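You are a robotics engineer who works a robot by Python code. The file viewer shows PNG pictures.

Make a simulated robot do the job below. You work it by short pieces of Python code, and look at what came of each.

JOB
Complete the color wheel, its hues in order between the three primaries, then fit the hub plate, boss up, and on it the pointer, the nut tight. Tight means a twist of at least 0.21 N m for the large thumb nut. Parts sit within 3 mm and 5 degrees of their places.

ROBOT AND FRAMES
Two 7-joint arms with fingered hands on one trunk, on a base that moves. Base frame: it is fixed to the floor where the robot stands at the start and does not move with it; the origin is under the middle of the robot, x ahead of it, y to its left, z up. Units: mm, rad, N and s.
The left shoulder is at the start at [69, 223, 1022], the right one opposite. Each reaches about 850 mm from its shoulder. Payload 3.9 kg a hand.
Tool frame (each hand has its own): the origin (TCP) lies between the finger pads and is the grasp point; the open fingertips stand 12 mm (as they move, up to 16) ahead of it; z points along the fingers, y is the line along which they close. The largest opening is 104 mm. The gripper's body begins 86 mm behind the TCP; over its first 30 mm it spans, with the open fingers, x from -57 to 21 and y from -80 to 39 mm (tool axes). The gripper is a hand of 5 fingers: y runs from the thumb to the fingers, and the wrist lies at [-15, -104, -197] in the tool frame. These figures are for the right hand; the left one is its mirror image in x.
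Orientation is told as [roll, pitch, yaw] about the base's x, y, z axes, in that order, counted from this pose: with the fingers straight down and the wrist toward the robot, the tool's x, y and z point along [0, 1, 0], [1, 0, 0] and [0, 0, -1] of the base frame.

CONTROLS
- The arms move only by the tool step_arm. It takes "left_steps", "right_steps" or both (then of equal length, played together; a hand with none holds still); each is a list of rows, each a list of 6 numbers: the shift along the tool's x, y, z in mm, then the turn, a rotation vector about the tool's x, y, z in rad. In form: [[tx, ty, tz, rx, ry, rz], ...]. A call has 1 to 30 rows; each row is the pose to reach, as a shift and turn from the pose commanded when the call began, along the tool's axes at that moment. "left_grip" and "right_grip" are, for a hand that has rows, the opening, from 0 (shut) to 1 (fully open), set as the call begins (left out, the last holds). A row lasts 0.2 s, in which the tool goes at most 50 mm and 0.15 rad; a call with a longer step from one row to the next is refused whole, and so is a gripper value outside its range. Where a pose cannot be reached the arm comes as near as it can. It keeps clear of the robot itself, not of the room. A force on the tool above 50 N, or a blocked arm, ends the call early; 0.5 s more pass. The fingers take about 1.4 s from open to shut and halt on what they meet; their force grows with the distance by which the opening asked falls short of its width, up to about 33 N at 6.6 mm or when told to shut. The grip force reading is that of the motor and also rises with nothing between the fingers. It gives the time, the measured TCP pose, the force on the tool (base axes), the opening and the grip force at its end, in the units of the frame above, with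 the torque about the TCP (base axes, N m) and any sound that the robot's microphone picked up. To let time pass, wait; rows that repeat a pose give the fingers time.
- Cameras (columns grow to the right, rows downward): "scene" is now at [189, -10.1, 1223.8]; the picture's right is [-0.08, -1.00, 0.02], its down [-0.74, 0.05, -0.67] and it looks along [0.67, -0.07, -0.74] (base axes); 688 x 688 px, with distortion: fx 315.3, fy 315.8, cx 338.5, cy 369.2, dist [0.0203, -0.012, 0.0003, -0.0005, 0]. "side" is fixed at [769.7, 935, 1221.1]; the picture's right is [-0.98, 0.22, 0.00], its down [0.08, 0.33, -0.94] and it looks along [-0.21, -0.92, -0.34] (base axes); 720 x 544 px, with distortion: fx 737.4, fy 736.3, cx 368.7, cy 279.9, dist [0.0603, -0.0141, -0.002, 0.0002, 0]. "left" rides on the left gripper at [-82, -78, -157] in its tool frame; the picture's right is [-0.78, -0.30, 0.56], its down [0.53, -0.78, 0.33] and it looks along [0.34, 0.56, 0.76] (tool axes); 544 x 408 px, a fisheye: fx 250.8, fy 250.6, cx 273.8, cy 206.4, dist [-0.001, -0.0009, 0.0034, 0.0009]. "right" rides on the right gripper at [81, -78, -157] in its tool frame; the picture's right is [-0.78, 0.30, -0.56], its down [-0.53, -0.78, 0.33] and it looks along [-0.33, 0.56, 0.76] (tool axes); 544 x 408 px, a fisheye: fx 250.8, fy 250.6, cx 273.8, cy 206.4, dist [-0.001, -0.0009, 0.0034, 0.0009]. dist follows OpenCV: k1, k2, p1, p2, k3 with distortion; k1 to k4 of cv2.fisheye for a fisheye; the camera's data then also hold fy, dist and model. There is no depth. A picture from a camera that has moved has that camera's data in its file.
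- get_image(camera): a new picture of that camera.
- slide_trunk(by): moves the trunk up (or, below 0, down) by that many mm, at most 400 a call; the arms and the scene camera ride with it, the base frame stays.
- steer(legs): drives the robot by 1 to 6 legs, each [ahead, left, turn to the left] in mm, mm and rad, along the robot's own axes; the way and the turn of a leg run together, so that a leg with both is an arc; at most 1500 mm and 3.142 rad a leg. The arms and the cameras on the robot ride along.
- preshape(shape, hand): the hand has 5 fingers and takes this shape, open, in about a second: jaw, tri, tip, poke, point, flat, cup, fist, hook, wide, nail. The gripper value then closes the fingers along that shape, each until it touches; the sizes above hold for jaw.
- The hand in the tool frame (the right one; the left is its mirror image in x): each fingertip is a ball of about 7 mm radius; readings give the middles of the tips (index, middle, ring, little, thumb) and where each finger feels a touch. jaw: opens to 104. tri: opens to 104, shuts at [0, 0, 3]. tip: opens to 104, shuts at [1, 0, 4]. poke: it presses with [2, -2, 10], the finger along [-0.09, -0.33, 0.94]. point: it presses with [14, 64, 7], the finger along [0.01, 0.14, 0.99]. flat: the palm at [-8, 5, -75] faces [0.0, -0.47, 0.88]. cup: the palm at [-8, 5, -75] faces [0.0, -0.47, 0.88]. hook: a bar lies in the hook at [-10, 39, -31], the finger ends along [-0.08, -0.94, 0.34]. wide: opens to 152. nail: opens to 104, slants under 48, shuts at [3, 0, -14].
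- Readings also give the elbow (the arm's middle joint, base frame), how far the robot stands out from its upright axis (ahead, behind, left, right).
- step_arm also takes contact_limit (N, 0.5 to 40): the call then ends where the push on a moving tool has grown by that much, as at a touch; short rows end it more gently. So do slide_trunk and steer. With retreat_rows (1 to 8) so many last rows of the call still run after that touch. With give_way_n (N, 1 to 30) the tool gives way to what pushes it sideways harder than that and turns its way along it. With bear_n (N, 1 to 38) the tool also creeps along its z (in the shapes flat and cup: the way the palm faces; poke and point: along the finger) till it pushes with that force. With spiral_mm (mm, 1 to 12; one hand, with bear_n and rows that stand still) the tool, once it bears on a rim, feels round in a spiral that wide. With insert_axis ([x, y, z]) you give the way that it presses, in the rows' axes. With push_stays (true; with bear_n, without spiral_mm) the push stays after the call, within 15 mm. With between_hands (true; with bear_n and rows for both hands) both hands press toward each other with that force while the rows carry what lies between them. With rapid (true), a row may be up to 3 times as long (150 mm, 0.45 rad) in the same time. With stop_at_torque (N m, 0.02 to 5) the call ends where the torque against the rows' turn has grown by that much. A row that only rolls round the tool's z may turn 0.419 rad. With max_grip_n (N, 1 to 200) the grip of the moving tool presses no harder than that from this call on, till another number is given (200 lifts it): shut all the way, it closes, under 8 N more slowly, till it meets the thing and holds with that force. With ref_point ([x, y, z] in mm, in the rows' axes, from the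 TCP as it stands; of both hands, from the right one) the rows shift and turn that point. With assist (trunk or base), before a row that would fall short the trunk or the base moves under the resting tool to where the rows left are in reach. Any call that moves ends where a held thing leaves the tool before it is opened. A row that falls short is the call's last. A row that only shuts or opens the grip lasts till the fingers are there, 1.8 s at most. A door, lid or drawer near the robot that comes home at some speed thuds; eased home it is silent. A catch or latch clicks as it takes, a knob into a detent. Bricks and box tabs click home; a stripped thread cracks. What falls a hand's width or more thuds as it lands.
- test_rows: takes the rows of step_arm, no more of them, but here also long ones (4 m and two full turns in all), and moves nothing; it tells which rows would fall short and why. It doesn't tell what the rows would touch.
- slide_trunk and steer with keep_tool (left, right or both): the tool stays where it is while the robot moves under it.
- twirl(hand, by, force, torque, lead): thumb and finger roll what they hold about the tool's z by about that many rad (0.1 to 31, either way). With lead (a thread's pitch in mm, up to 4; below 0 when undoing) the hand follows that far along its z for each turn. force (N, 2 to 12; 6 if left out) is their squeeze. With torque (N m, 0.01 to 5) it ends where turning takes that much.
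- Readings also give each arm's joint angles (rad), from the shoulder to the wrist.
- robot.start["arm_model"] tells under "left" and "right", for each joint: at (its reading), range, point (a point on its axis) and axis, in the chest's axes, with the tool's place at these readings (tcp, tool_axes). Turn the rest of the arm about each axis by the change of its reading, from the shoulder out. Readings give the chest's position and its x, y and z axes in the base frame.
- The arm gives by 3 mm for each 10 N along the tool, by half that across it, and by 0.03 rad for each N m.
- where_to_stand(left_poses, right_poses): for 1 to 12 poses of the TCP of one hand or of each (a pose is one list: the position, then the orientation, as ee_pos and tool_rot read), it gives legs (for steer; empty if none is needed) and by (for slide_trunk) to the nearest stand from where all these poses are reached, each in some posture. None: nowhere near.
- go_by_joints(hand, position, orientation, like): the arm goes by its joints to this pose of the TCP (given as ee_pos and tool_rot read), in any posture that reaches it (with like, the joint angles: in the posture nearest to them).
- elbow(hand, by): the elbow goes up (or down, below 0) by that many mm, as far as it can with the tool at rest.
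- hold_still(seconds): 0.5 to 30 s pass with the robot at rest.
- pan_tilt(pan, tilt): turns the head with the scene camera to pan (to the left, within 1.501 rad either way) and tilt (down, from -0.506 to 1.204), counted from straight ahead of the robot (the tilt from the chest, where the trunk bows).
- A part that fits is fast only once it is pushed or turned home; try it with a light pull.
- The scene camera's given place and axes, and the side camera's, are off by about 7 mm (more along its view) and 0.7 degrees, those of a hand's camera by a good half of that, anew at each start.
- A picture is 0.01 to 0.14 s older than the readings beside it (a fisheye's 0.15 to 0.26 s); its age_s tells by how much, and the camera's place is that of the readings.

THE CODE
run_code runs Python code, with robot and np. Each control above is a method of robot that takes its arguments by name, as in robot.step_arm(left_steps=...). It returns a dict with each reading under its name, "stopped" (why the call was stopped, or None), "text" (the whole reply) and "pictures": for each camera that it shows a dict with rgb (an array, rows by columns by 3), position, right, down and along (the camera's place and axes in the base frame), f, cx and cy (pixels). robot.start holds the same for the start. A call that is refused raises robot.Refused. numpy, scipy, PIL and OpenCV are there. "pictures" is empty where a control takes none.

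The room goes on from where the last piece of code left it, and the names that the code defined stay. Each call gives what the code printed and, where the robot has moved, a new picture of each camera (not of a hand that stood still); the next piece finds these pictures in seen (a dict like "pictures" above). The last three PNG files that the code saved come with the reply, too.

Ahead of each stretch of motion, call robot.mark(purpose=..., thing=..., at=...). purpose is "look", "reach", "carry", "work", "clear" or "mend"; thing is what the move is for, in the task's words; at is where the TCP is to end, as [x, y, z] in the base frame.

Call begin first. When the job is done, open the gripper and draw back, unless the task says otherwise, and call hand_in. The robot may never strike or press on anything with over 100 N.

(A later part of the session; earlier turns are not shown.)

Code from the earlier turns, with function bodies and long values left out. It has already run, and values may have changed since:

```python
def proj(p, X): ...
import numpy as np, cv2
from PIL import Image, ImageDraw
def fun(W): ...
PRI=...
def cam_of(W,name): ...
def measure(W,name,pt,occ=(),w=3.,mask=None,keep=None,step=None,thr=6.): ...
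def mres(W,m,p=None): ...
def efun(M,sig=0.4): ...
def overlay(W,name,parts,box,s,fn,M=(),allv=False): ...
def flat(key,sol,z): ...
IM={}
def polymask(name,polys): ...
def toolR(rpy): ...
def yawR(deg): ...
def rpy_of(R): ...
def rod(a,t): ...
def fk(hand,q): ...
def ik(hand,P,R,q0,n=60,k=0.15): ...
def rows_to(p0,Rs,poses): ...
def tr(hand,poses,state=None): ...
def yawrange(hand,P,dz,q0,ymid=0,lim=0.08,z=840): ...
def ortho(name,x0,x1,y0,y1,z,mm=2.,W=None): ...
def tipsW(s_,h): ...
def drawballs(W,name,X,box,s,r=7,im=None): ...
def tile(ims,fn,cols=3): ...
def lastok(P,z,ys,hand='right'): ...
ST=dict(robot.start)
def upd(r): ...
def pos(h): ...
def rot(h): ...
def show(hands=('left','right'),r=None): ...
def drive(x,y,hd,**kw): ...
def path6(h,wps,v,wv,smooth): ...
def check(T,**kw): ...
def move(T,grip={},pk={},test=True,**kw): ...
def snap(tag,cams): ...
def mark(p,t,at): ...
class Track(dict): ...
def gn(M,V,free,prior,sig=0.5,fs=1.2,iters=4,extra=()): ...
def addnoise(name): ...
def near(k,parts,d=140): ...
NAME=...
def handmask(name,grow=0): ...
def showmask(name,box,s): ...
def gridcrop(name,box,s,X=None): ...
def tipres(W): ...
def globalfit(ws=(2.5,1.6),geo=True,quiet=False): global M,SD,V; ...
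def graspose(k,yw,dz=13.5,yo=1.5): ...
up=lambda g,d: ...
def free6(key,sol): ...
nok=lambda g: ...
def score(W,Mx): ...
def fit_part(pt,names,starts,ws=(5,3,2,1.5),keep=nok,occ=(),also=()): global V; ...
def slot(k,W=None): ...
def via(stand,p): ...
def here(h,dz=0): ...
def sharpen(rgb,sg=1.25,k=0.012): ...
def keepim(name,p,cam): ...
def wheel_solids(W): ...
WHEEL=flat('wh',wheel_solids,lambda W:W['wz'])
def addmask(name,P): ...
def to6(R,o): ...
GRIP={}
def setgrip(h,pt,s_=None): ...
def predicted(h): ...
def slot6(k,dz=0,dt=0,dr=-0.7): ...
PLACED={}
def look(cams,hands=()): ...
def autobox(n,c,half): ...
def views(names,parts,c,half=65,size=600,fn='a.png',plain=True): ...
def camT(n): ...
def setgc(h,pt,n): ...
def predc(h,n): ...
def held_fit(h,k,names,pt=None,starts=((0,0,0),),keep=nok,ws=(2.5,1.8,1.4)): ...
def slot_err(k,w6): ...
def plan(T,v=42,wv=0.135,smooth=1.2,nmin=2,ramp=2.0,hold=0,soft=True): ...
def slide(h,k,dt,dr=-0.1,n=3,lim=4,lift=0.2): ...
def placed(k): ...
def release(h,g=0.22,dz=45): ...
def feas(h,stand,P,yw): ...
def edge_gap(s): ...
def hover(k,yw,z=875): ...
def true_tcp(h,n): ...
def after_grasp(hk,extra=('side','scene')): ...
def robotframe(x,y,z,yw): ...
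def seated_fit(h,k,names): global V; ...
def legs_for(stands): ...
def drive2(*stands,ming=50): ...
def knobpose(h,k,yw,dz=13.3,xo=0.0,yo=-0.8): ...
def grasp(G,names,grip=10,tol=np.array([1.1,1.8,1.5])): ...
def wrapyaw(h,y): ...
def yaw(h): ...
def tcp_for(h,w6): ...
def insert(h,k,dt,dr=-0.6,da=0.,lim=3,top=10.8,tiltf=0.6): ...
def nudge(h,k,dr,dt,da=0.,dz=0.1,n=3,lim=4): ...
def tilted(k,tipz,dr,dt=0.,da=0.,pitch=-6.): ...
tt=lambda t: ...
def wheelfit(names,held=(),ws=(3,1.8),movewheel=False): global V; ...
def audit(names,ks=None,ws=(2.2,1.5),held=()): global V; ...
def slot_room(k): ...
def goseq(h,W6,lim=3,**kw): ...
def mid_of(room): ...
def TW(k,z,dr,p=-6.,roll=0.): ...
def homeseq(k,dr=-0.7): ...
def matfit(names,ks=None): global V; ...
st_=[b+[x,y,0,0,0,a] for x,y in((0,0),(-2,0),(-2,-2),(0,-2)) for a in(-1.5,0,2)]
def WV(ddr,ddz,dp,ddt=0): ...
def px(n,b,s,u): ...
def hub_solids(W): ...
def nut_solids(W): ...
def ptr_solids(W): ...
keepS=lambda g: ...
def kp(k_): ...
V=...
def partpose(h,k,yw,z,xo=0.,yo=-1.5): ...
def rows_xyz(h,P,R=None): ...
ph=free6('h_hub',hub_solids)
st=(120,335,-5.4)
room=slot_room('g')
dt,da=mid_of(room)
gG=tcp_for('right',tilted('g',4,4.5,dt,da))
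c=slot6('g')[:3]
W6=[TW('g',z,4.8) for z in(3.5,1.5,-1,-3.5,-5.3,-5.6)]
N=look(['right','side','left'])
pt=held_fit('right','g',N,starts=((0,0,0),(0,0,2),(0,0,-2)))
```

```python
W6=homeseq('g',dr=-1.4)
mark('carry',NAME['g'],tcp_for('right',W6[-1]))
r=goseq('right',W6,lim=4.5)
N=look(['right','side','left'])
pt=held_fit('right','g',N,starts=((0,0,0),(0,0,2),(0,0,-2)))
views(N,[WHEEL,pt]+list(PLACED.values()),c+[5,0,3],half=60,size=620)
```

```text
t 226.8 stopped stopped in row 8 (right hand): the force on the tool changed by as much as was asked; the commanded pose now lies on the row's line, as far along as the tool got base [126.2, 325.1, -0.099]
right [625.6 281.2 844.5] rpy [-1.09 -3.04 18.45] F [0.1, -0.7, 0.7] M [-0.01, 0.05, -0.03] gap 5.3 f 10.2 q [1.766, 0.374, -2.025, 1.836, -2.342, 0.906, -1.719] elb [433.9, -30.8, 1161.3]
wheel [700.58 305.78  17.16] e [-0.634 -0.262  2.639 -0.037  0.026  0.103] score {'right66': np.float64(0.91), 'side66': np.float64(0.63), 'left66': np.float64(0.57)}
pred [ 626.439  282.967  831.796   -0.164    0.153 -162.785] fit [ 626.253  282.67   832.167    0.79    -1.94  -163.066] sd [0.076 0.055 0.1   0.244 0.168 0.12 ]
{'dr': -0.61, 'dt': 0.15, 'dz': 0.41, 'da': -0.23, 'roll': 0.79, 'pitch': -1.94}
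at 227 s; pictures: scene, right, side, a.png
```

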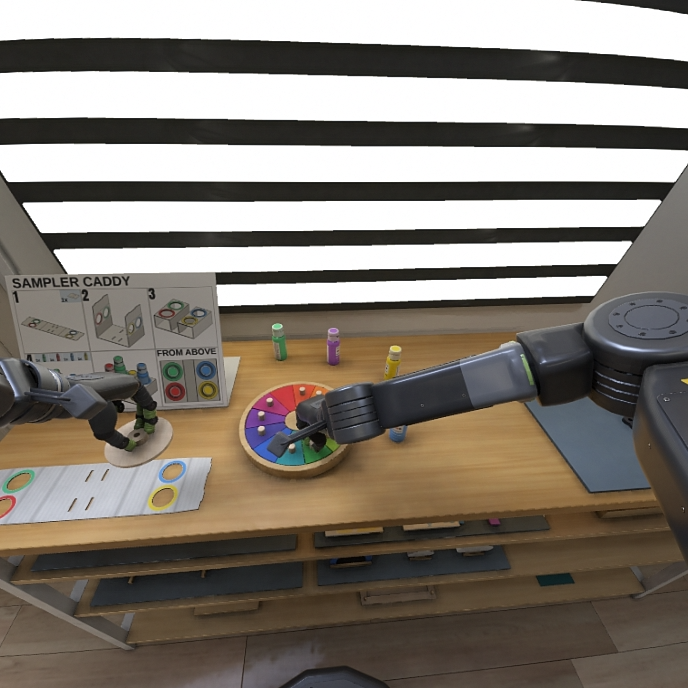

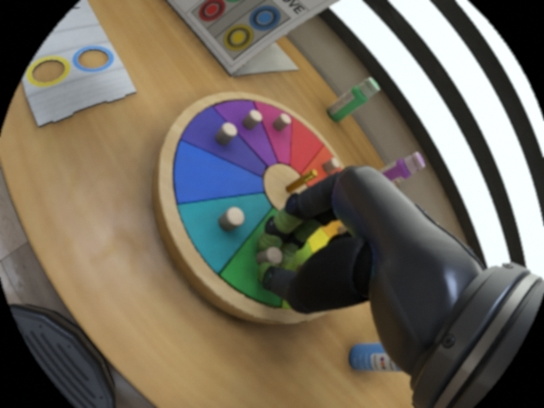

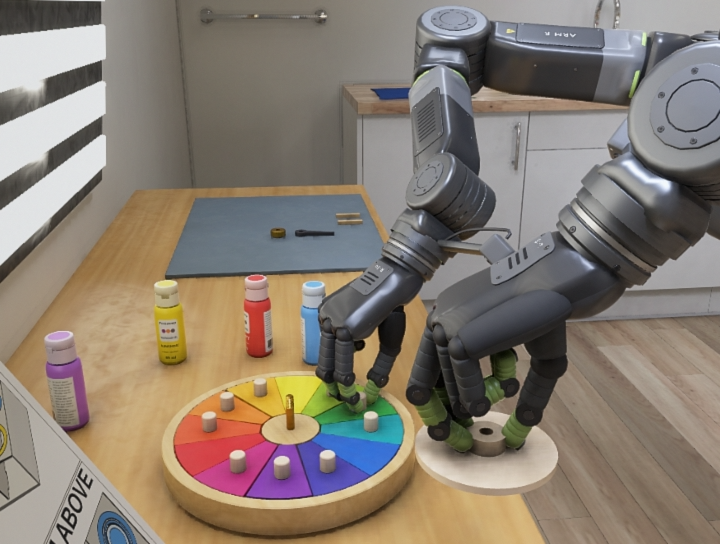

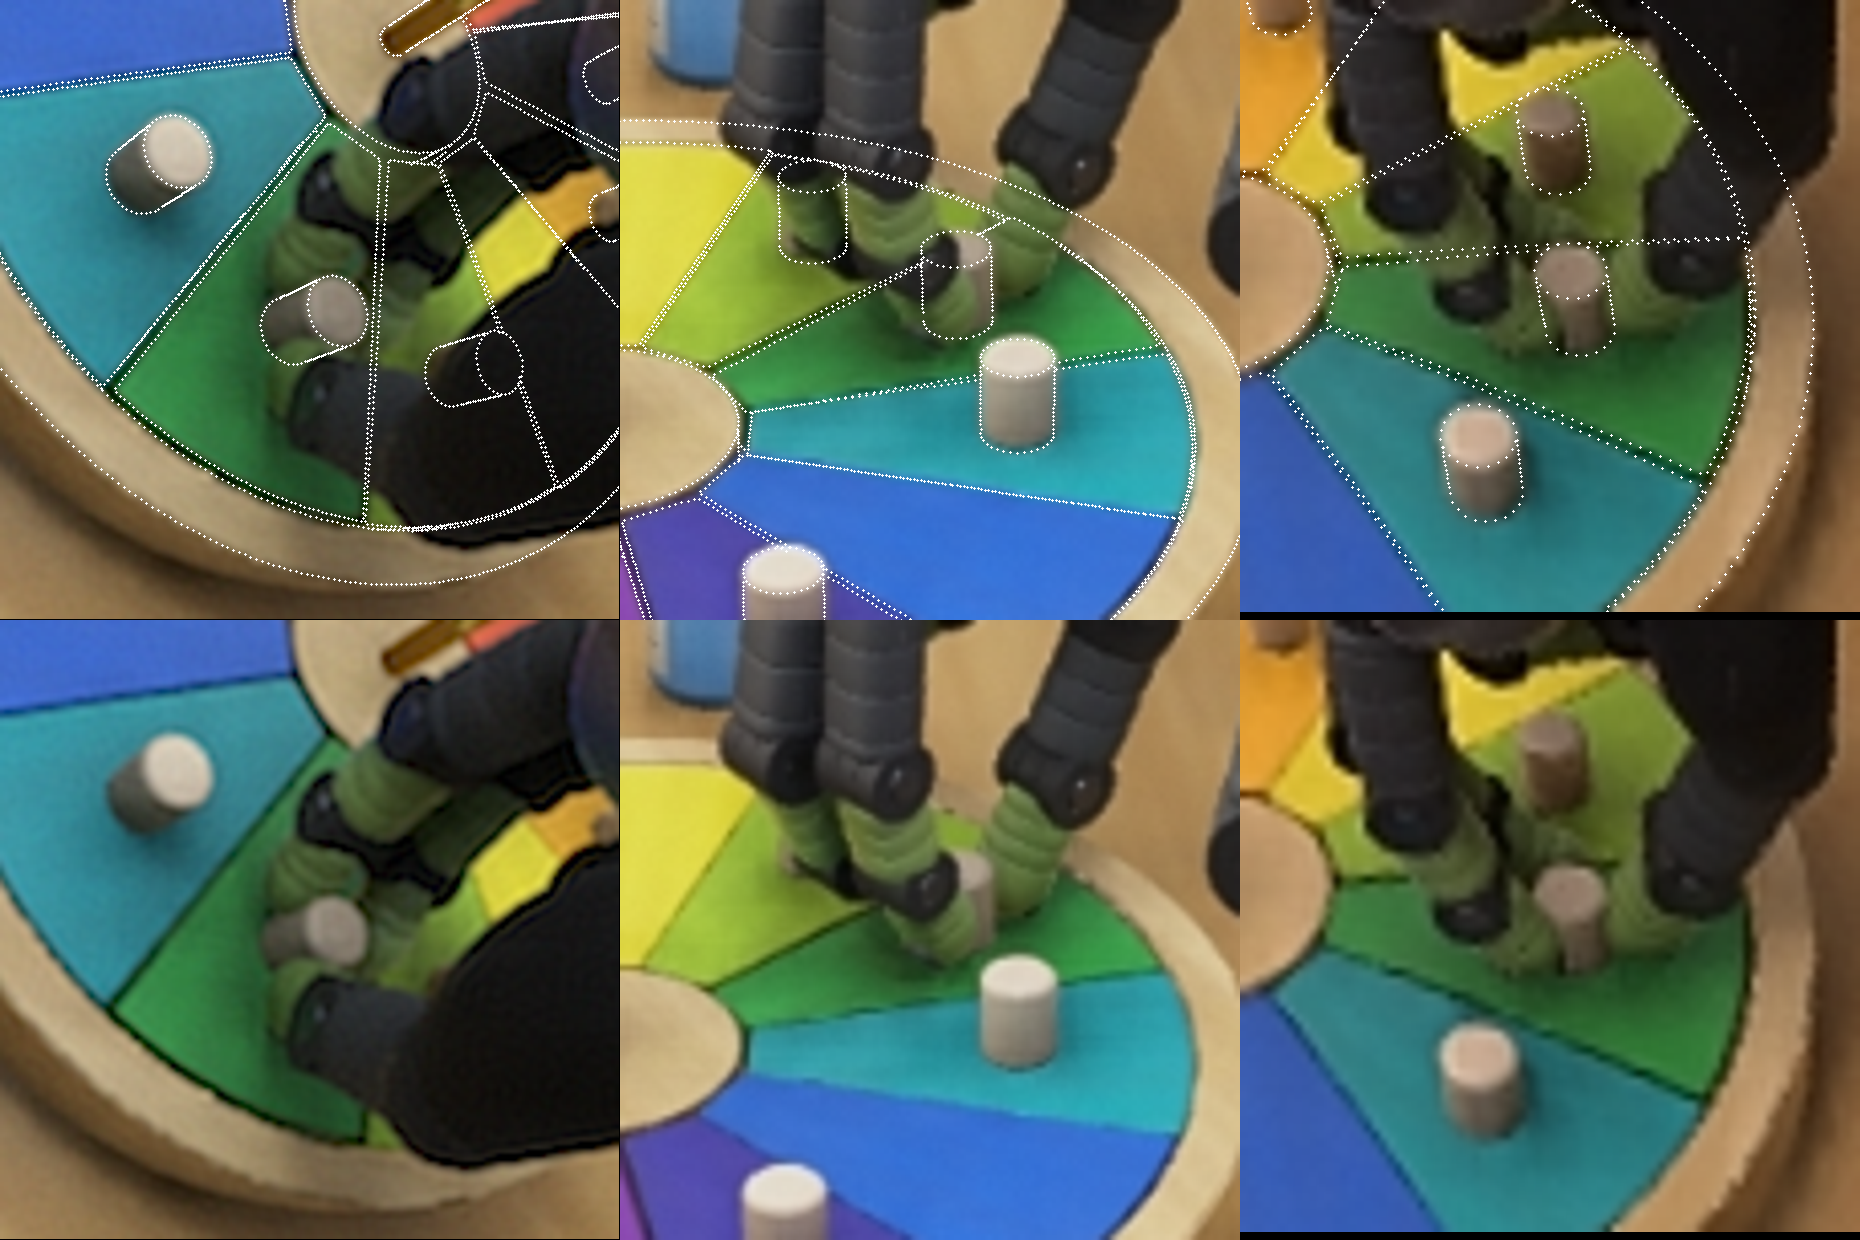

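```python
mark('clear',NAME['g'],pos('right')+[0,0,45])
release('right',0.19); placed('g')
show(['right'])
N=look(['right','side','left','scene'])
wheelfit(N,ws=(4,2.5,1.6)); audit(N)
views([N[0],N[1],N[2]],[WHEEL]+list(PLACED.values()),[*V['wh'][:2],832],half=130,size=620)
```

```text
t 229.3 stopped None base [126.2, 325.0, -0.099]
right [625.4 281.9 890.3] rpy [-1.03 -2.98 18.51] F [0.3, -0.9, -0.2] M [0.03, -0.01, -0.01] gap 20.3 f 0.0 q [1.859, 0.394, -1.986, 1.871, -2.218, 0.932, -1.778] elb [426.0, -35.4, 1192.9]
bg {'dr': -0.11, 'dt': -0.52, 'dz': 0.0, 'da': -0.16, 'roll': 0.0, 'pitch': 0.0}
yo {'dr': 0.62, 'dt': -1.03, 'dz': 0.0, 'da': -1.65, 'roll': 0.0, 'pitch': 0.0}
yg {'dr': -0.22, 'dt': 1.01, 'dz': 0.0, 'da': 0.4, 'roll': 0.0, 'pitch': 0.0}
ro {'dr': 0.28, 'dt': -0.12, 'dz': 0.0, 'da': 0.33, 'roll': 0.0, 'pitch': 0.0}
bv {'dr': -0.19, 'dt': 0.38, 'dz': 0.0, 'da': 0.01, 'roll': 0.0, 'pitch': 0.0}
o {'dr': 0.43, 'dt': 0.34, 'dz': 0.0, 'da': -1.42, 'roll': 0.0, 'pitch': 0.0}
rv {'dr': -0.32, 'dt': -1.18, 'dz': 0.0, 'da': -0.18, 'roll': 0.0, 'pitch': 0.0}
v {'dr': -2.04, 'dt': -0.02, 'dz': 0.0, 'da': 0.18, 'roll': 0.0, 'pitch': 0.0}
g {'dr': -0.71, 'dt': -0.2, 'dz': 0.0, 'da': 1.13, 'roll': 0.0, 'pitch': 0.0}
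at 229 s; pictures: scene, right, side, a.png
```

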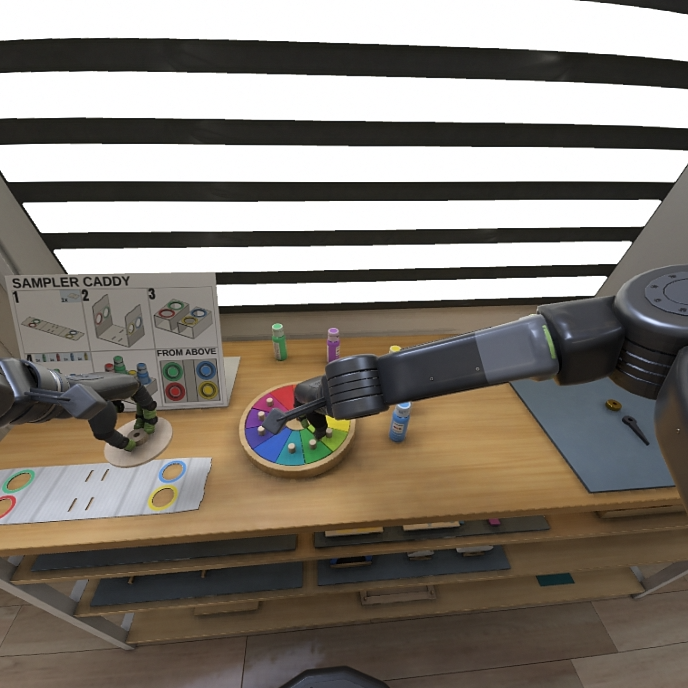

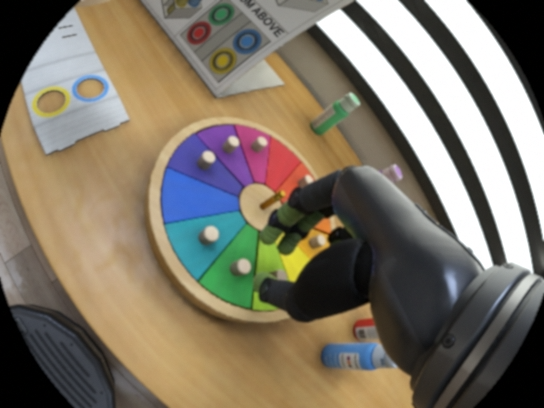

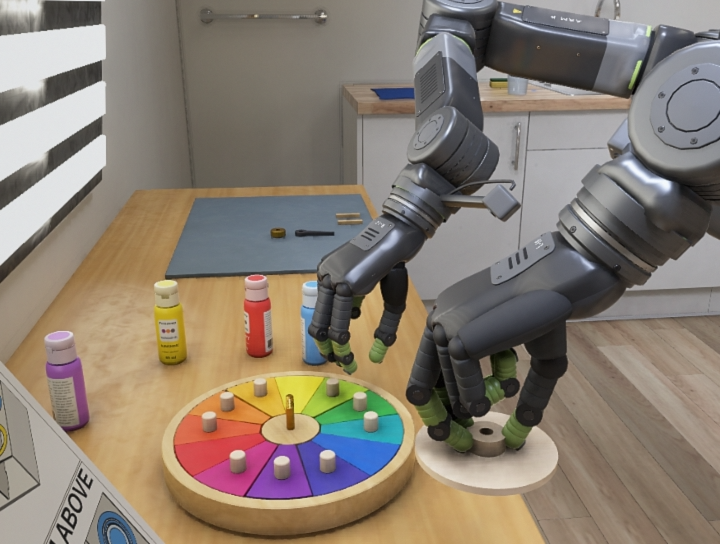

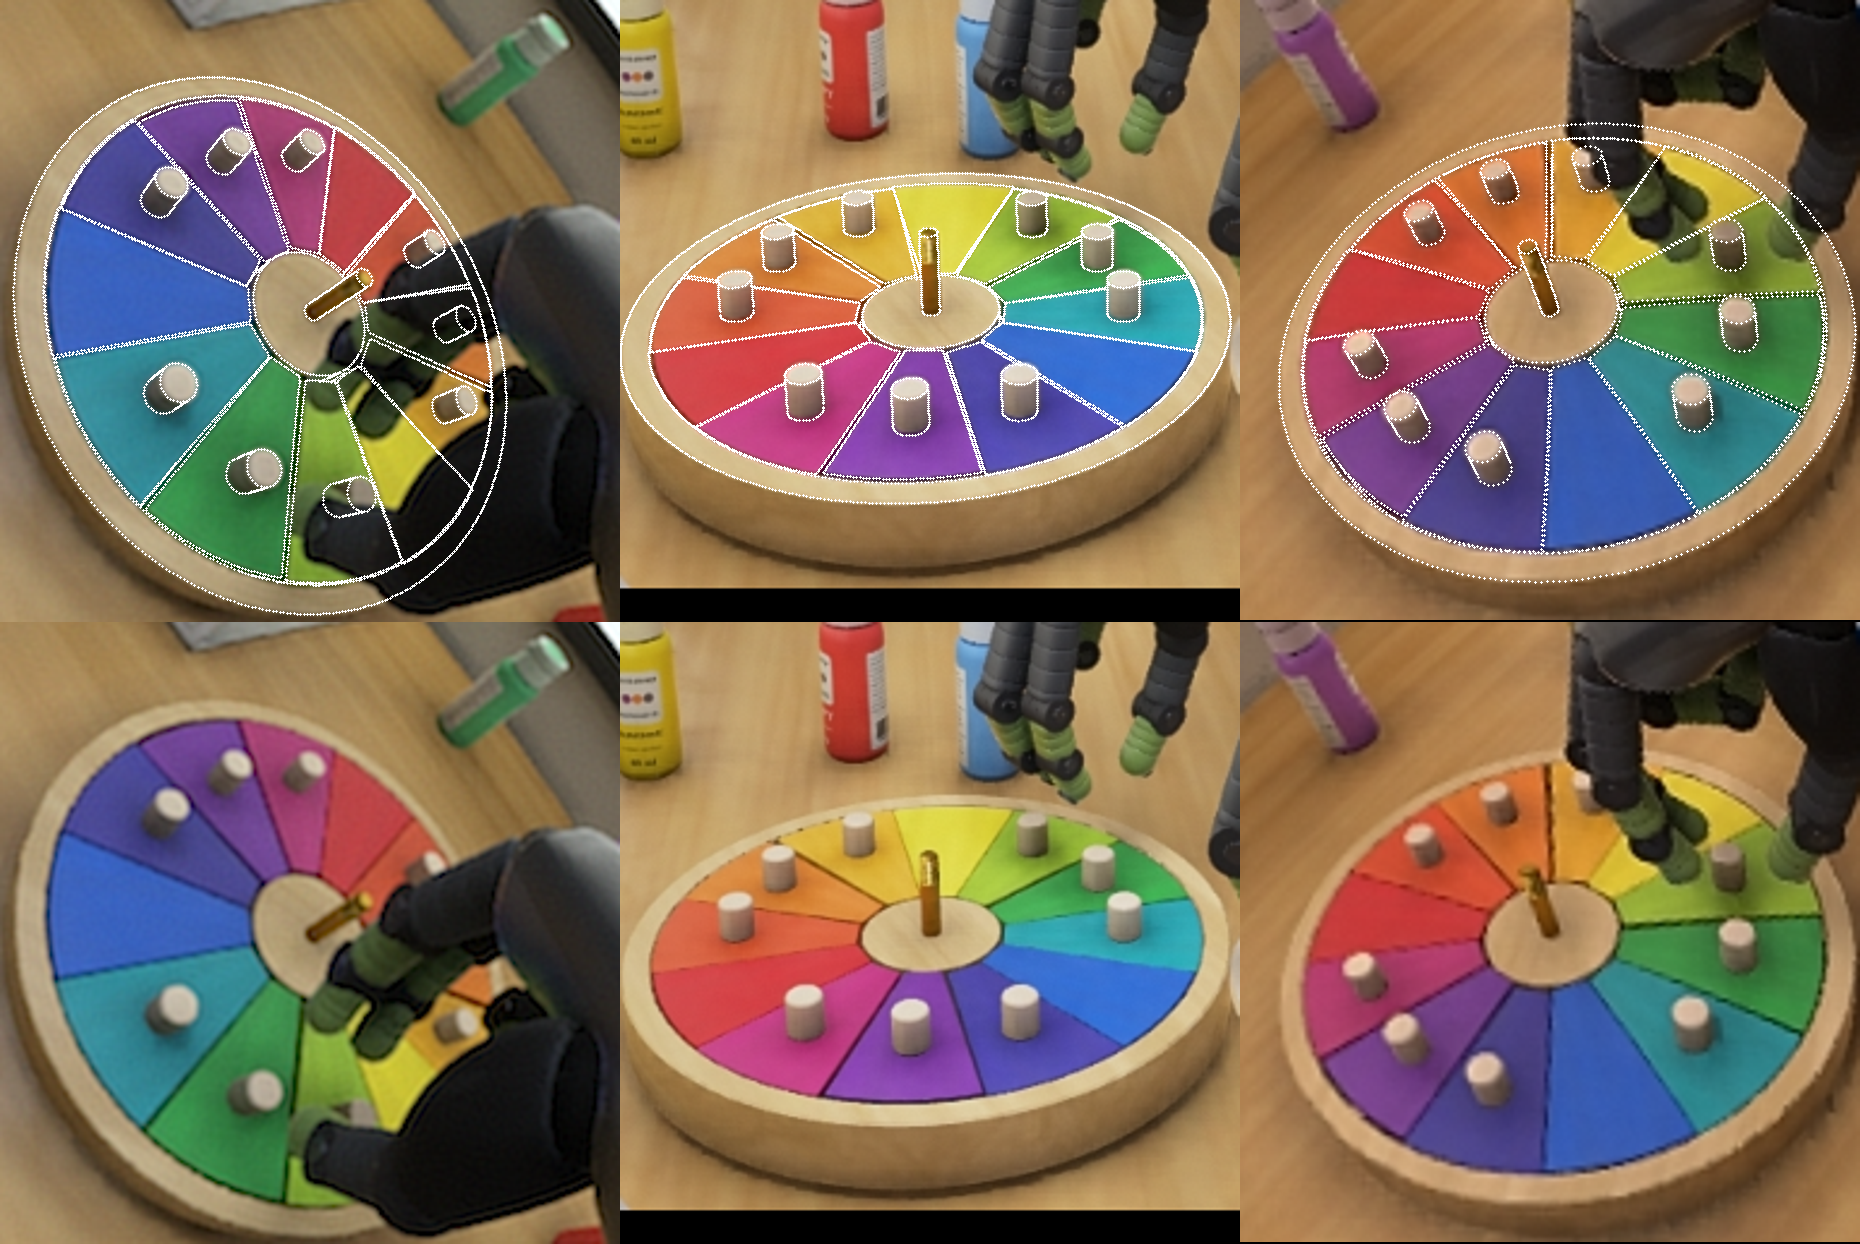

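```python
ph=held_fit('left','hub',[N[2],N[1]],pt=ph,keep=kp('hub'))
print(GRIP['left'], np.degrees(ST['left_tool_rot']))
S=np.array([*V['wh'][:2],V['wz']+V['hs']-12])
cands=[]
for n,im in IM.items():
    if im['cam']=='scene': continue
    cm=cam_of(V,n); u=np.array(proj(cm,S)).ravel(); d=np.linalg.norm(cm['position']-S); H,W_=im['rgb'].shape[:2]
    if 20<u[0]<W_-20 and 20<u[1]<H-20 and ('mask' not in im or not im['mask'][int(u[1]),int(u[0])] in (True,1) or True):
        el=np.degrees(np.arcsin((cm['position'][2]-S[2])/d)); cands.append((round(d/cm['f']/np.cos(np.radians(el)),2),n,round(el)))
cands.sort(); print([c_ for c_ in cands if c_[1].startswith('left')][:12])
ns=[c_[1] for c_ in cands if c_[1].startswith('left')][:7]
ims=[]
for n in ns:
    b=autobox(n,S,22); ims.append(gridcrop(n,b,460/(b[2]-b[0])))
# mean of side pictures in which the stud is free
b=autobox('side55',S,22)
st_=[IM[n]['rgb'].astype(float) for n in IM if n.startswith('side') and n in('side49','side63','side64','side65','side66','side67')]
m_=np.clip(np.mean(st_,0),0,255).astype(np.uint8); ims.append(Image.fromarray(m_).crop(b).resize((460,460),Image.BICUBIC))
tile(ims,'a.png',4)
```

```text
wheel [700.58 305.78  17.16] e [ 0.704 -1.028 -0.291  0.107  0.147 -0.06 ] score {'left67': np.float64(0.75), 'side67': np.float64(0.48)}
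pred [600.891 547.089 945.498  -0.081   0.546   4.287] fit [600.182 546.824 946.793   0.307  -0.017   3.002] sd [0.038 0.048 0.044 0.101 0.085 0.863]
(array([[ 0.401,  0.916, -0.012],
       [ 0.916, -0.401, -0.005],
       [-0.01 , -0.009, -1.   ]]), array([-0.755,  2.011, 14.899])) [ -0.401   0.401 -20.626]
[(np.float64(1.17), 'left22', 40), (np.float64(1.17), 'left47', 46), (np.float64(1.17), 'left48', 47), (np.float64(1.2), 'left33', 37), (np.float64(1.25), 'left45', 46), (np.float64(1.26), 'left9', 57), (np.float64(1.27), 'left10', 57), (np.float64(1.27), 'left21', 42), (np.float64(1.28), 'left44', 49), (np.float64(1.29), 'left32', 39), (np.float64(1.29), 'left46', 49), (np.float64(1.4), 'left8', 59)]
Traceback (most recent call last):
  File "code102", line 17, in <module>
    b=autobox('side55',S,22)
  File "code27", line 35, in autobox
    p=cam_of(V,n); uv=proj(p,c)[0]; r=half*p['f']/np.linalg.norm(np.asarray(c)-p['position'])
KeyError: 'side55'
at 229 s; pictures: none, as the robot has not moved
```

```python
b=autobox('side67',S,22)
st_=[IM[n]['rgb'].astype(float) for n in IM if n.startswith('side') and n in('side49','side63','side64','side65','side66','side67')]
m_=np.clip(np.mean(st_,0),0,255).astype(np.uint8); ims.append(Image.fromarray(m_).crop(b).resize((460,460),Image.BICUBIC))
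tile(ims,'a.png',4)
```

```text
at 229 s; pictures: a.png
```

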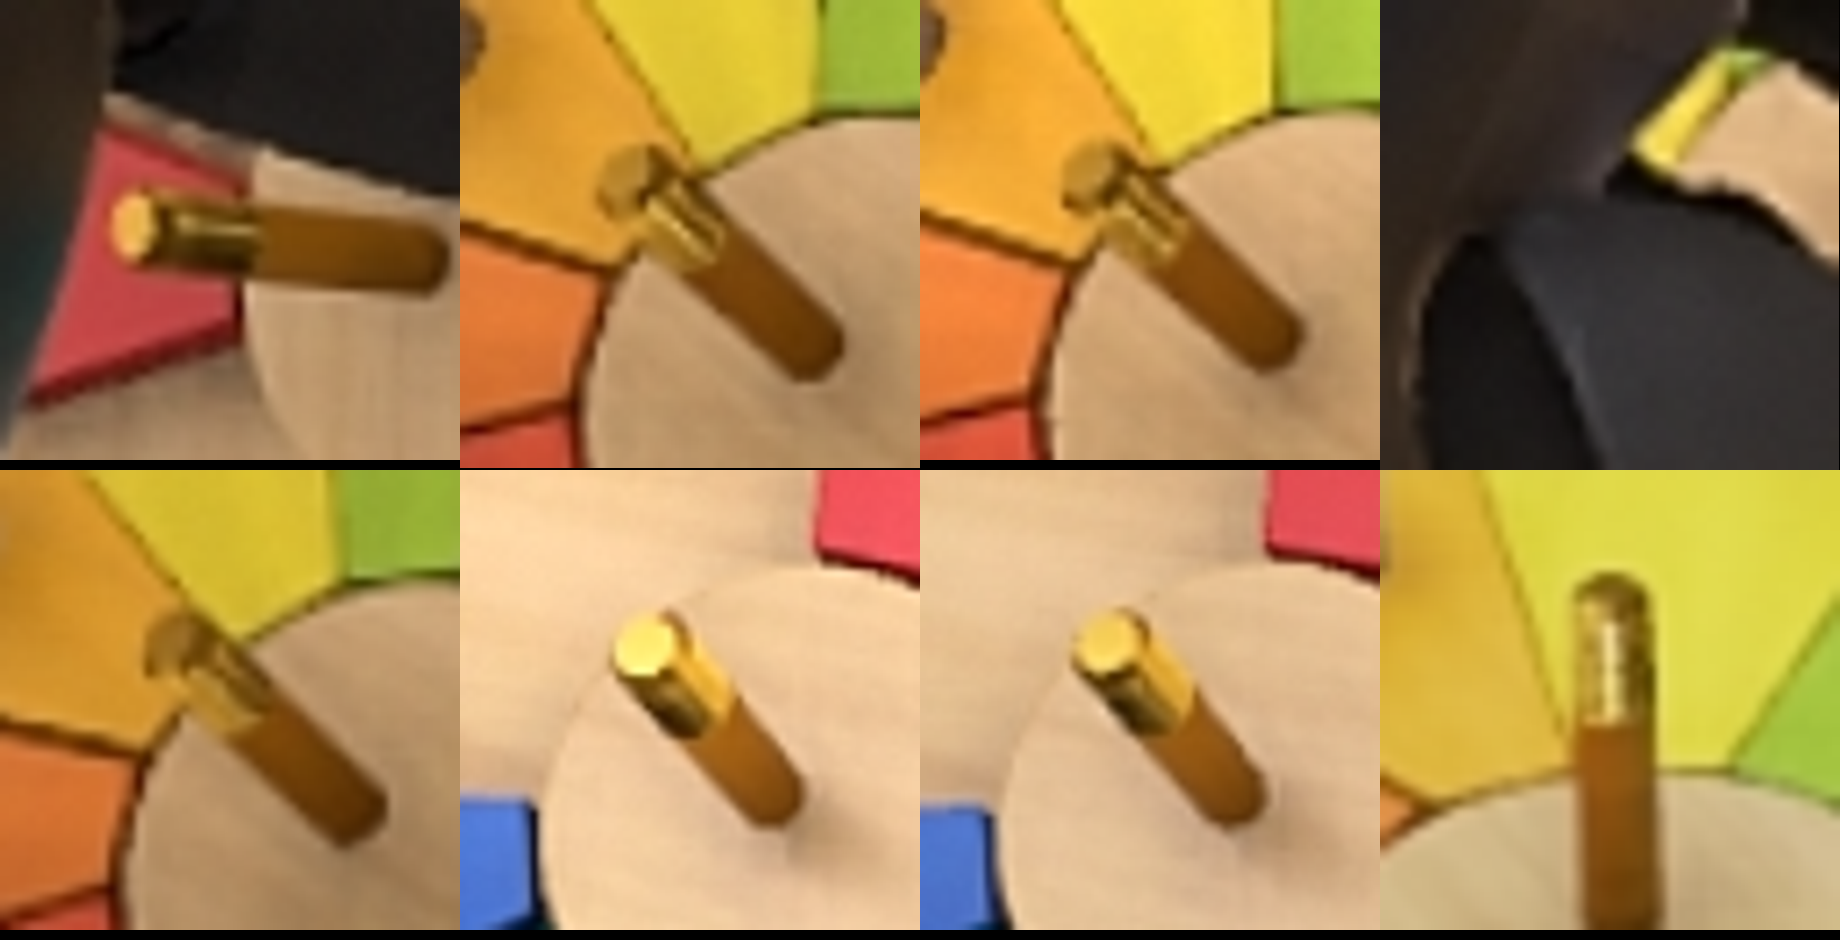

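```python
V['w_stud']=np.array([*V['wh'][:2],0.]); V['sR']=3.7; V['sH']=36.3
STUD=flat('w_stud',lambda W:[('cyl',0,0,W['sR'],0.3,W['sH']-0.8),('cyl',0,0,W['sR']-0.8,W['sH']-0.05,W['sH'])],lambda W:W['wz'])
PRI['w_stud']=(V['w_stud'].copy(),np.array([2,2,0.01])); PRI['sR']=(3.7,1.); PRI['sH']=(36.3,2.)
ns=['left22','left47','left48','left45','left9','left10','left21','left44','left49','side49','side63','side67','right63','right64','right65','right66','right67','left63','left64','left67']
ks=lambda g: not(g[0]==1 and g[1]!='top')
for w in(2,1.5,1.3):
    Mx=[m for m in(measure(V,n,STUD,w=w,keep=ks,step=1.2) for n in ns) if m]
    V,sd_=gn(Mx,V,['w_stud','sR','sH'],PRI,iters=2)
print(V['w_stud'],V['wh'],V['sR'],V['sH'],sd_)
print({m['name']:(len(m['I']),round(float(score(V,[m])),2)) for m in Mx})
ims=[]
for n in ['left22','left47','left9','left49','side67','right64','right66','left67']:
    b=autobox(n,S-[0,0,5],24); ims.append(overlay(V,n,[STUD],b,460/(b[2]-b[0]),None))
tile(ims,'a.png',4)
```

```text
[700.546 305.651  -0.   ] [700.58 305.78  17.16] 3.7809159131731964 36.47503745556412 {'w_stud': array([0.014, 0.021, 0.01 ]), 'sR': array([0.012]), 'sH': array([0.038])}
{'left22': (70, 0.74), 'left47': (128, 0.83), 'left48': (126, 0.81), 'left45': (125, 0.84), 'left9': (126, 0.79), 'left10': (127, 0.83), 'left21': (36, 0.56), 'left44': (127, 0.85), 'left49': (127, 0.83), 'side49': (126, 0.88), 'side63': (125, 0.87), 'side67': (126, 0.87), 'right63': (127, 0.78), 'right64': (73, 0.64), 'right65': (128, 0.74), 'right66': (84, 0.61), 'right67': (86, 0.73), 'left63': (126, 0.85), 'left64': (124, 0.82), 'left67': (121, 0.79)}
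at 229 s; pictures: a.png
```

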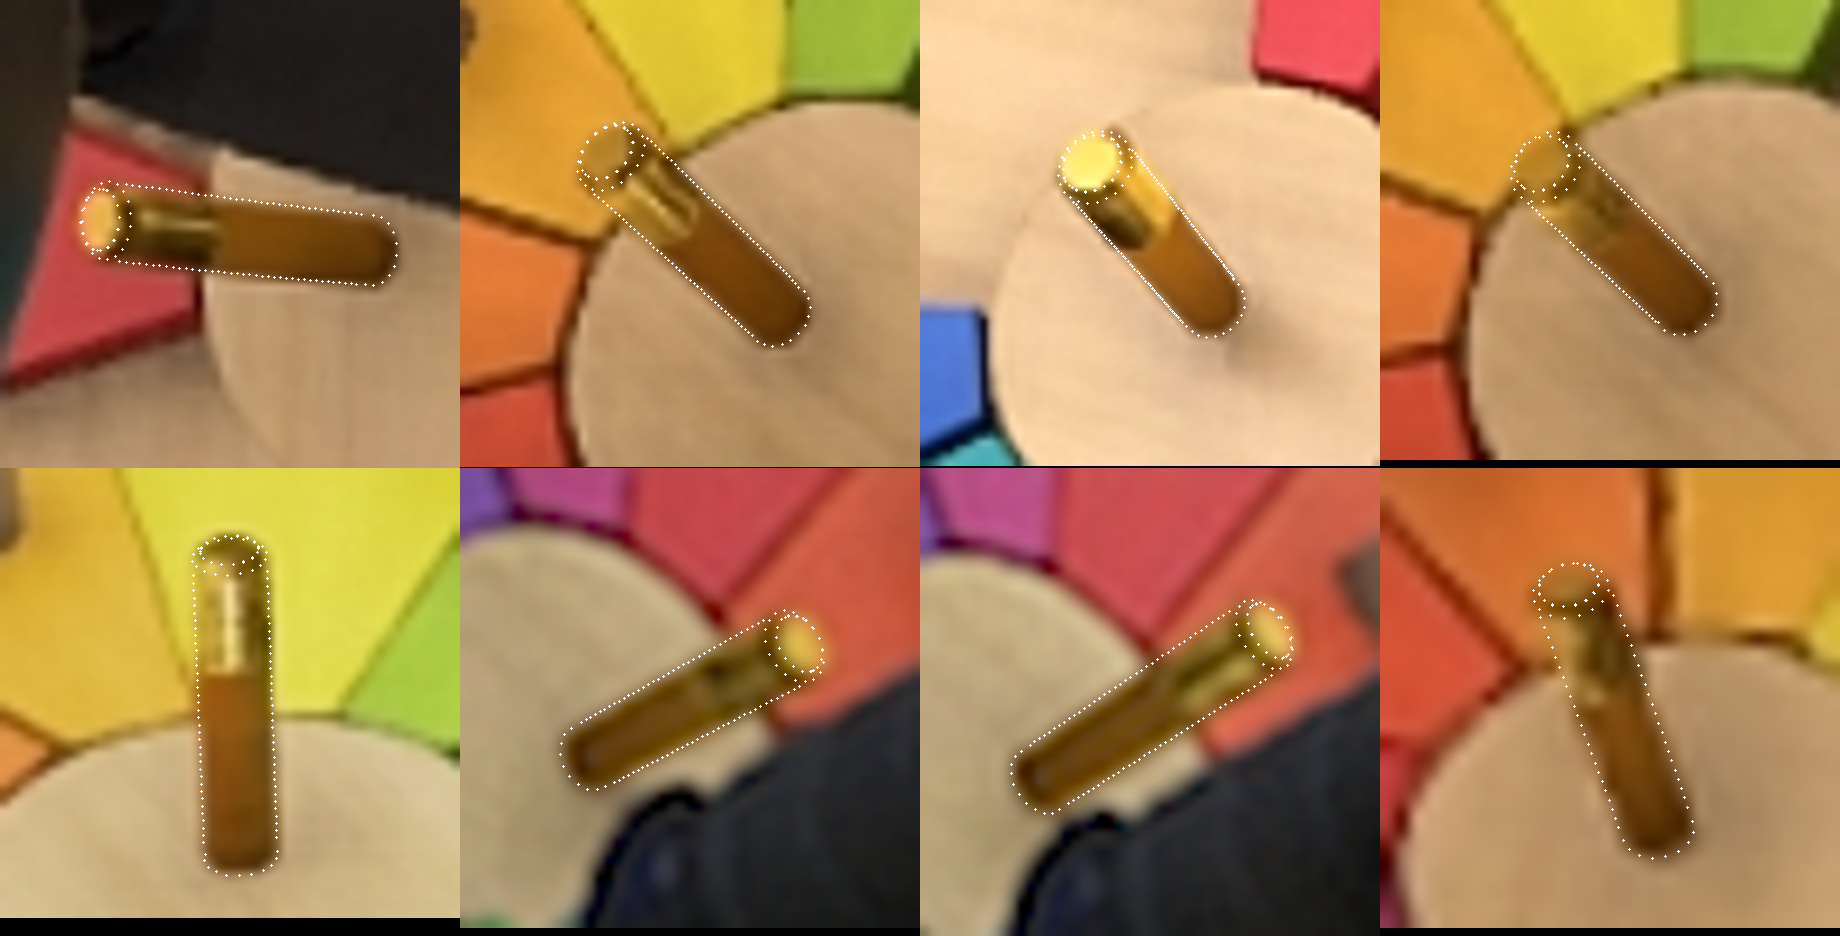

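```python
SX=V['w_stud'][:2].copy(); STOP=V['wz']+V['sH']
hy=V['h_hub'][5]+(-25-yaw('left'))
gH=tcp_for('left',[*SX,STOP+5,0,0,hy]); print(gH)
TT={'right':[(622,265,935,0,0,17),(605,170,960,0,0,13),(590,60,960,0,0,10)],
    'left':[(625,490,960,0,0,-21.5),(690,335,940,0,0,-24.5),gH+[0,0,20,0,0,0],gH]}
print(check(TT))
mark('carry',NAME['hub'],gH)
move(TT,pk=dict(hold=1,v=36)); show(['left','right'])
N=look(['left','side','right','scene'])
ph=held_fit('left','hub',N[:3],pt=ph,keep=kp('hub'))
print('off',V['h_hub'][:2]-SX,V['h_hub'][2]-STOP)
views(N[:3],[WHEEL,ph]+list(PLACED.values()),[*SX,860],half=90,size=620)
```

```text
[699.188 307.315 888.758  -0.689   0.294 -25.002]
every row is in reach
t 233.1 stopped None base [126.2, 325.0, -0.099]
left [701.7 307.  887.2] rpy [ -0.46   0.4  -25.1 ] F [-0.2, 0.1, -0.8] M [0.01, -0.03, 0.01] gap 17.8 f 11.5 q [1.665, 0.454, -1.747, 1.592, 1.056, -0.99, 1.005] elb [493.6, 642.8, 1136.0]
right [590.5  57.1 958.8] rpy [-0.17  0.11 10.03] F [-0.4, -0.6, 0.1] M [0.03, 0.04, 0.03] gap 20.3 f 0.0 q [2.091, 1.031, -2.04, 2.051, -1.897, 0.93, -2.267] elb [276.0, -183.6, 1204.8]
wheel [700.58 305.78  17.16] e [-0.229 -1.67  -0.315 -0.093 -0.016  0.03 ] score {'left68': np.float64(0.75), 'side68': np.float64(0.56), 'right68': np.float64(0.57)}
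pred [701.18  305.299 872.773   0.457   0.036  -1.373] fit [701.366 305.53  872.65    0.324  -0.211  -1.974] sd [0.046 0.044 0.046 0.09  0.112 1.162]
off [ 0.82  -0.122] 3.7913866261487783
at 233 s; pictures: scene, right, left, side, a.png
```

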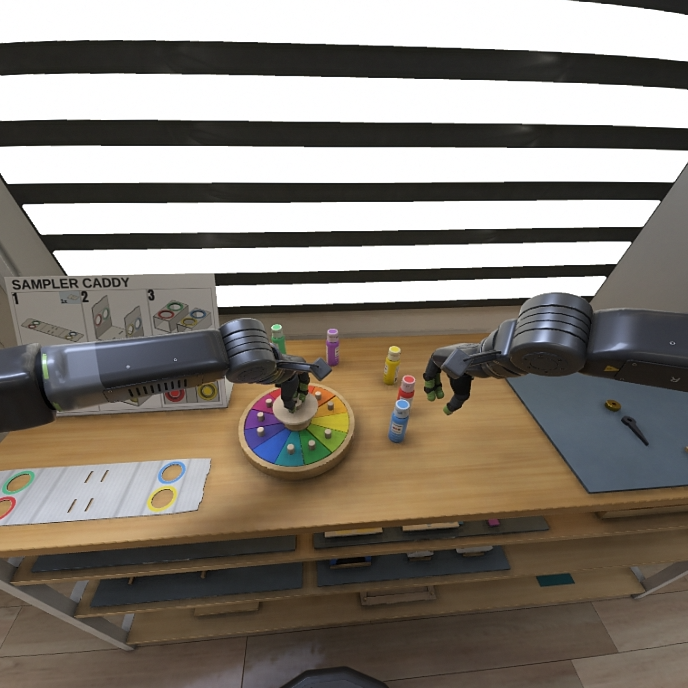

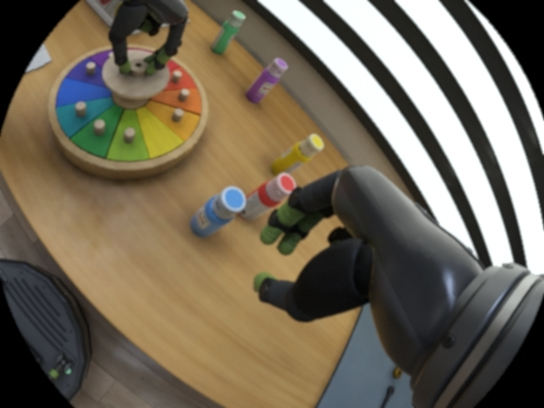

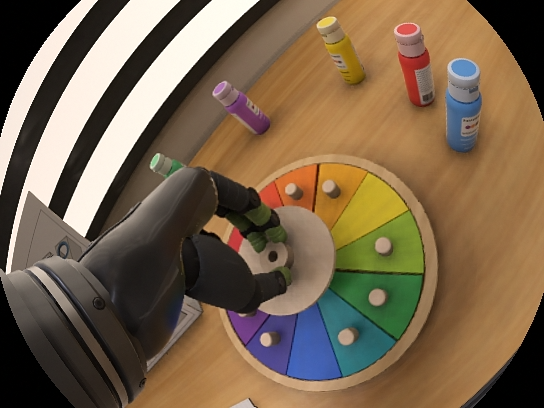

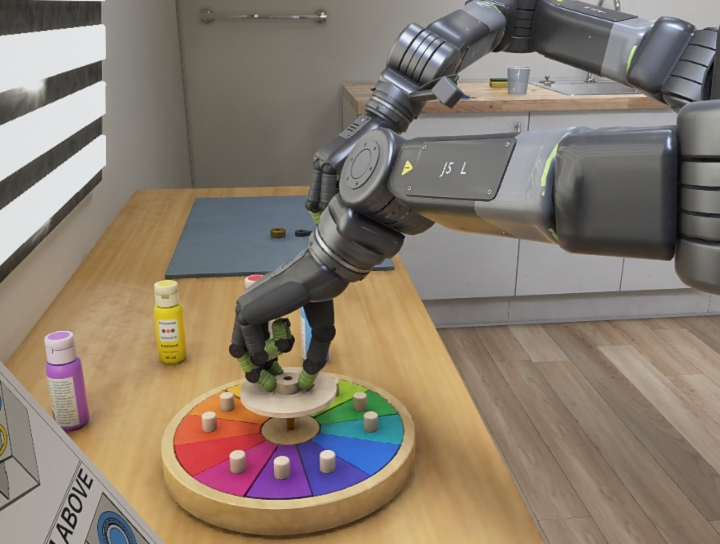

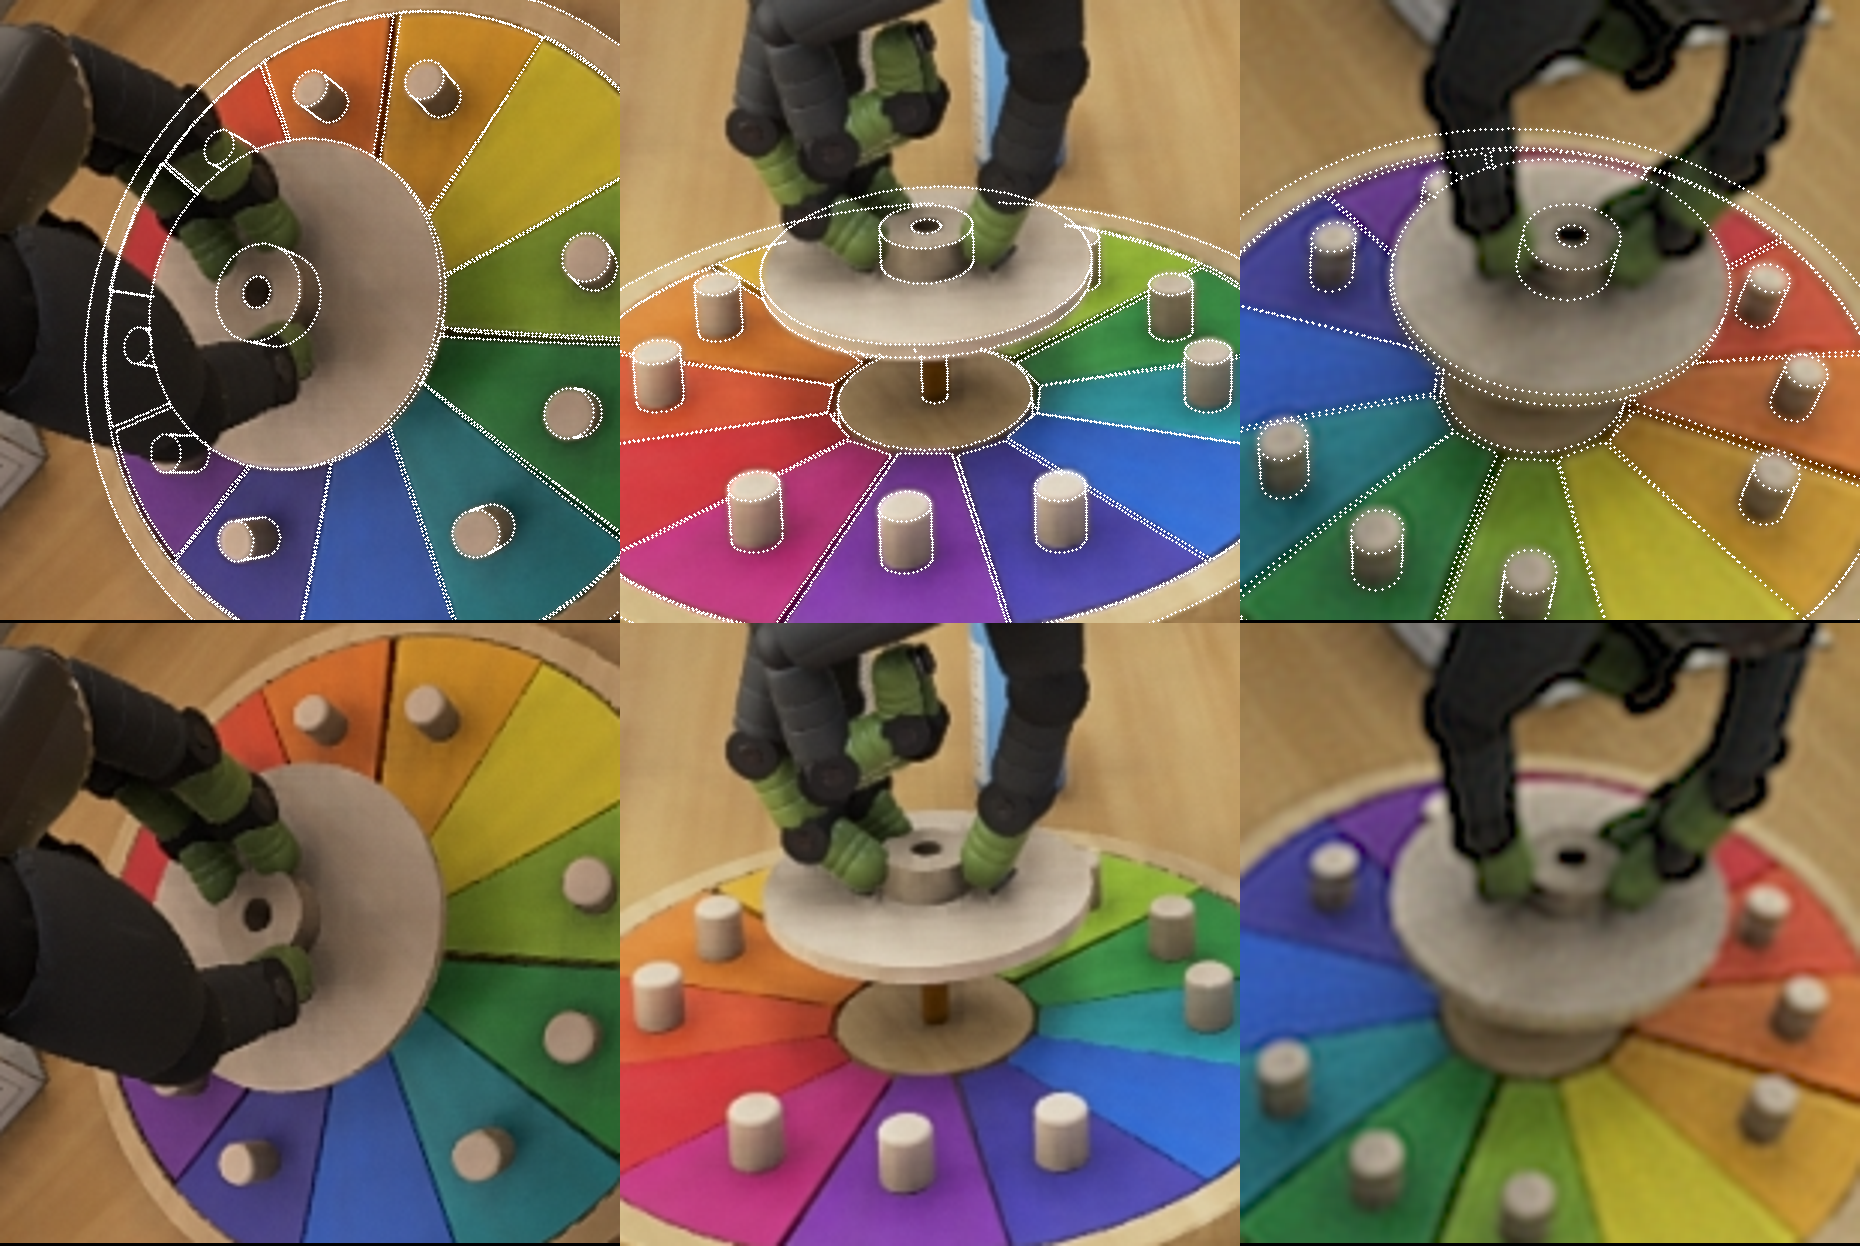

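```python
PRI['hRp']=(46.,1.); PRI['hRb']=(13.,.5)
s_,sd_,Mx=fit_part(ph,N[:3],[V['h_hub']],ws=(1.8,1.4,1.3),keep=kp('hub'),also=['hRp','hRb'])
print(s_,V['h_hub'],V['hRp'],V['hRb'],{m['name']:round(score(V,[m]),2) for m in Mx})
off=V['h_hub'][:2]-SX; gap=V['h_hub'][2]-STOP; print('off',off,gap)
setgrip('left',ph); setgc('left',ph,N[0])
```

```text
0.6280352334696699 [701.364 305.523 872.628   0.317  -0.255  -1.401] 46.105841119426806 12.863578249075182 {'left68': np.float64(0.76), 'side68': np.float64(0.57), 'right68': np.float64(0.59)}
off [ 0.818 -0.129] 3.768886239196945
at 233 s; pictures: none, as the robot has not moved
```

```python
def rel(h,D,rv=None):
    """rows from base-frame shifts (and base-frame rotation vectors)"""
    R=rot(h); return [np.r_[np.array(d,float)@R,(np.zeros(3) if rv is None else np.array(rv[i])@R)].tolist() for i,d in enumerate(D)]
seat=V['wz']+V['dzh']; tot=V['h_hub'][2]-seat; print(tot)
zs=[1.2,2.5,3.7,4.9,6.3,8,10.5,14,18,22.5,27,31.5,35,37.5,39,tot+0.3,tot+1.2]
D=[[*(-off*min(1,(i+1)/2)),-z] for i,z in enumerate(zs)]
mark('carry',NAME['hub'],pos('left')+D[-1])
r=upd(robot.step_arm(left_steps=rel('left',D),contact_limit=4)); show(['left'])
N=look(['left','side','right'])
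ph=held_fit('left','hub',N[:3],pt=ph,keep=kp('hub'))
print('off',V['h_hub'][:2]-SX,'over stud top',V['h_hub'][2]-STOP,'over seat',V['h_hub'][2]-seat)
views(N[:3],[WHEEL,ph]+list(PLACED.values()),[*SX,850],half=75,size=620)
```

```text
39.942338314156586
t 235.8 stopped stopped in row 11 (left hand): the force on the tool changed by as much as was asked; the commanded pose now lies on the row's line, as far along as the tool got base [126.2, 325.1, -0.099]
left [699.1 307.3 872.4] rpy [ -0.46   0.4  -25.1 ] F [1.3, -1.5, 0.0] M [-0.04, -0.04, -0.03] gap 17.6 f 12.3 q [1.634, 0.454, -1.752, 1.592, 1.018, -0.976, 1.021] elb [495.2, 643.3, 1128.1]
wheel [700.58 305.78  17.16] e [ 0.239 -0.918  0.455 -0.069 -0.012  0.11 ] score {'left69': np.float64(0.75), 'side69': np.float64(0.62), 'right69': np.float64(0.53)}
pred [700.143 306.308 857.045   0.291  -0.16   -1.419] fit [700.129 305.87  856.988  -1.32    0.642  -2.696] sd [0.042 0.043 0.045 0.11  0.15  4.399]
off [-0.418  0.218] over stud top -11.870972597749983 over seat 24.30247947720966
at 236 s; pictures: scene, left, side, a.png
```

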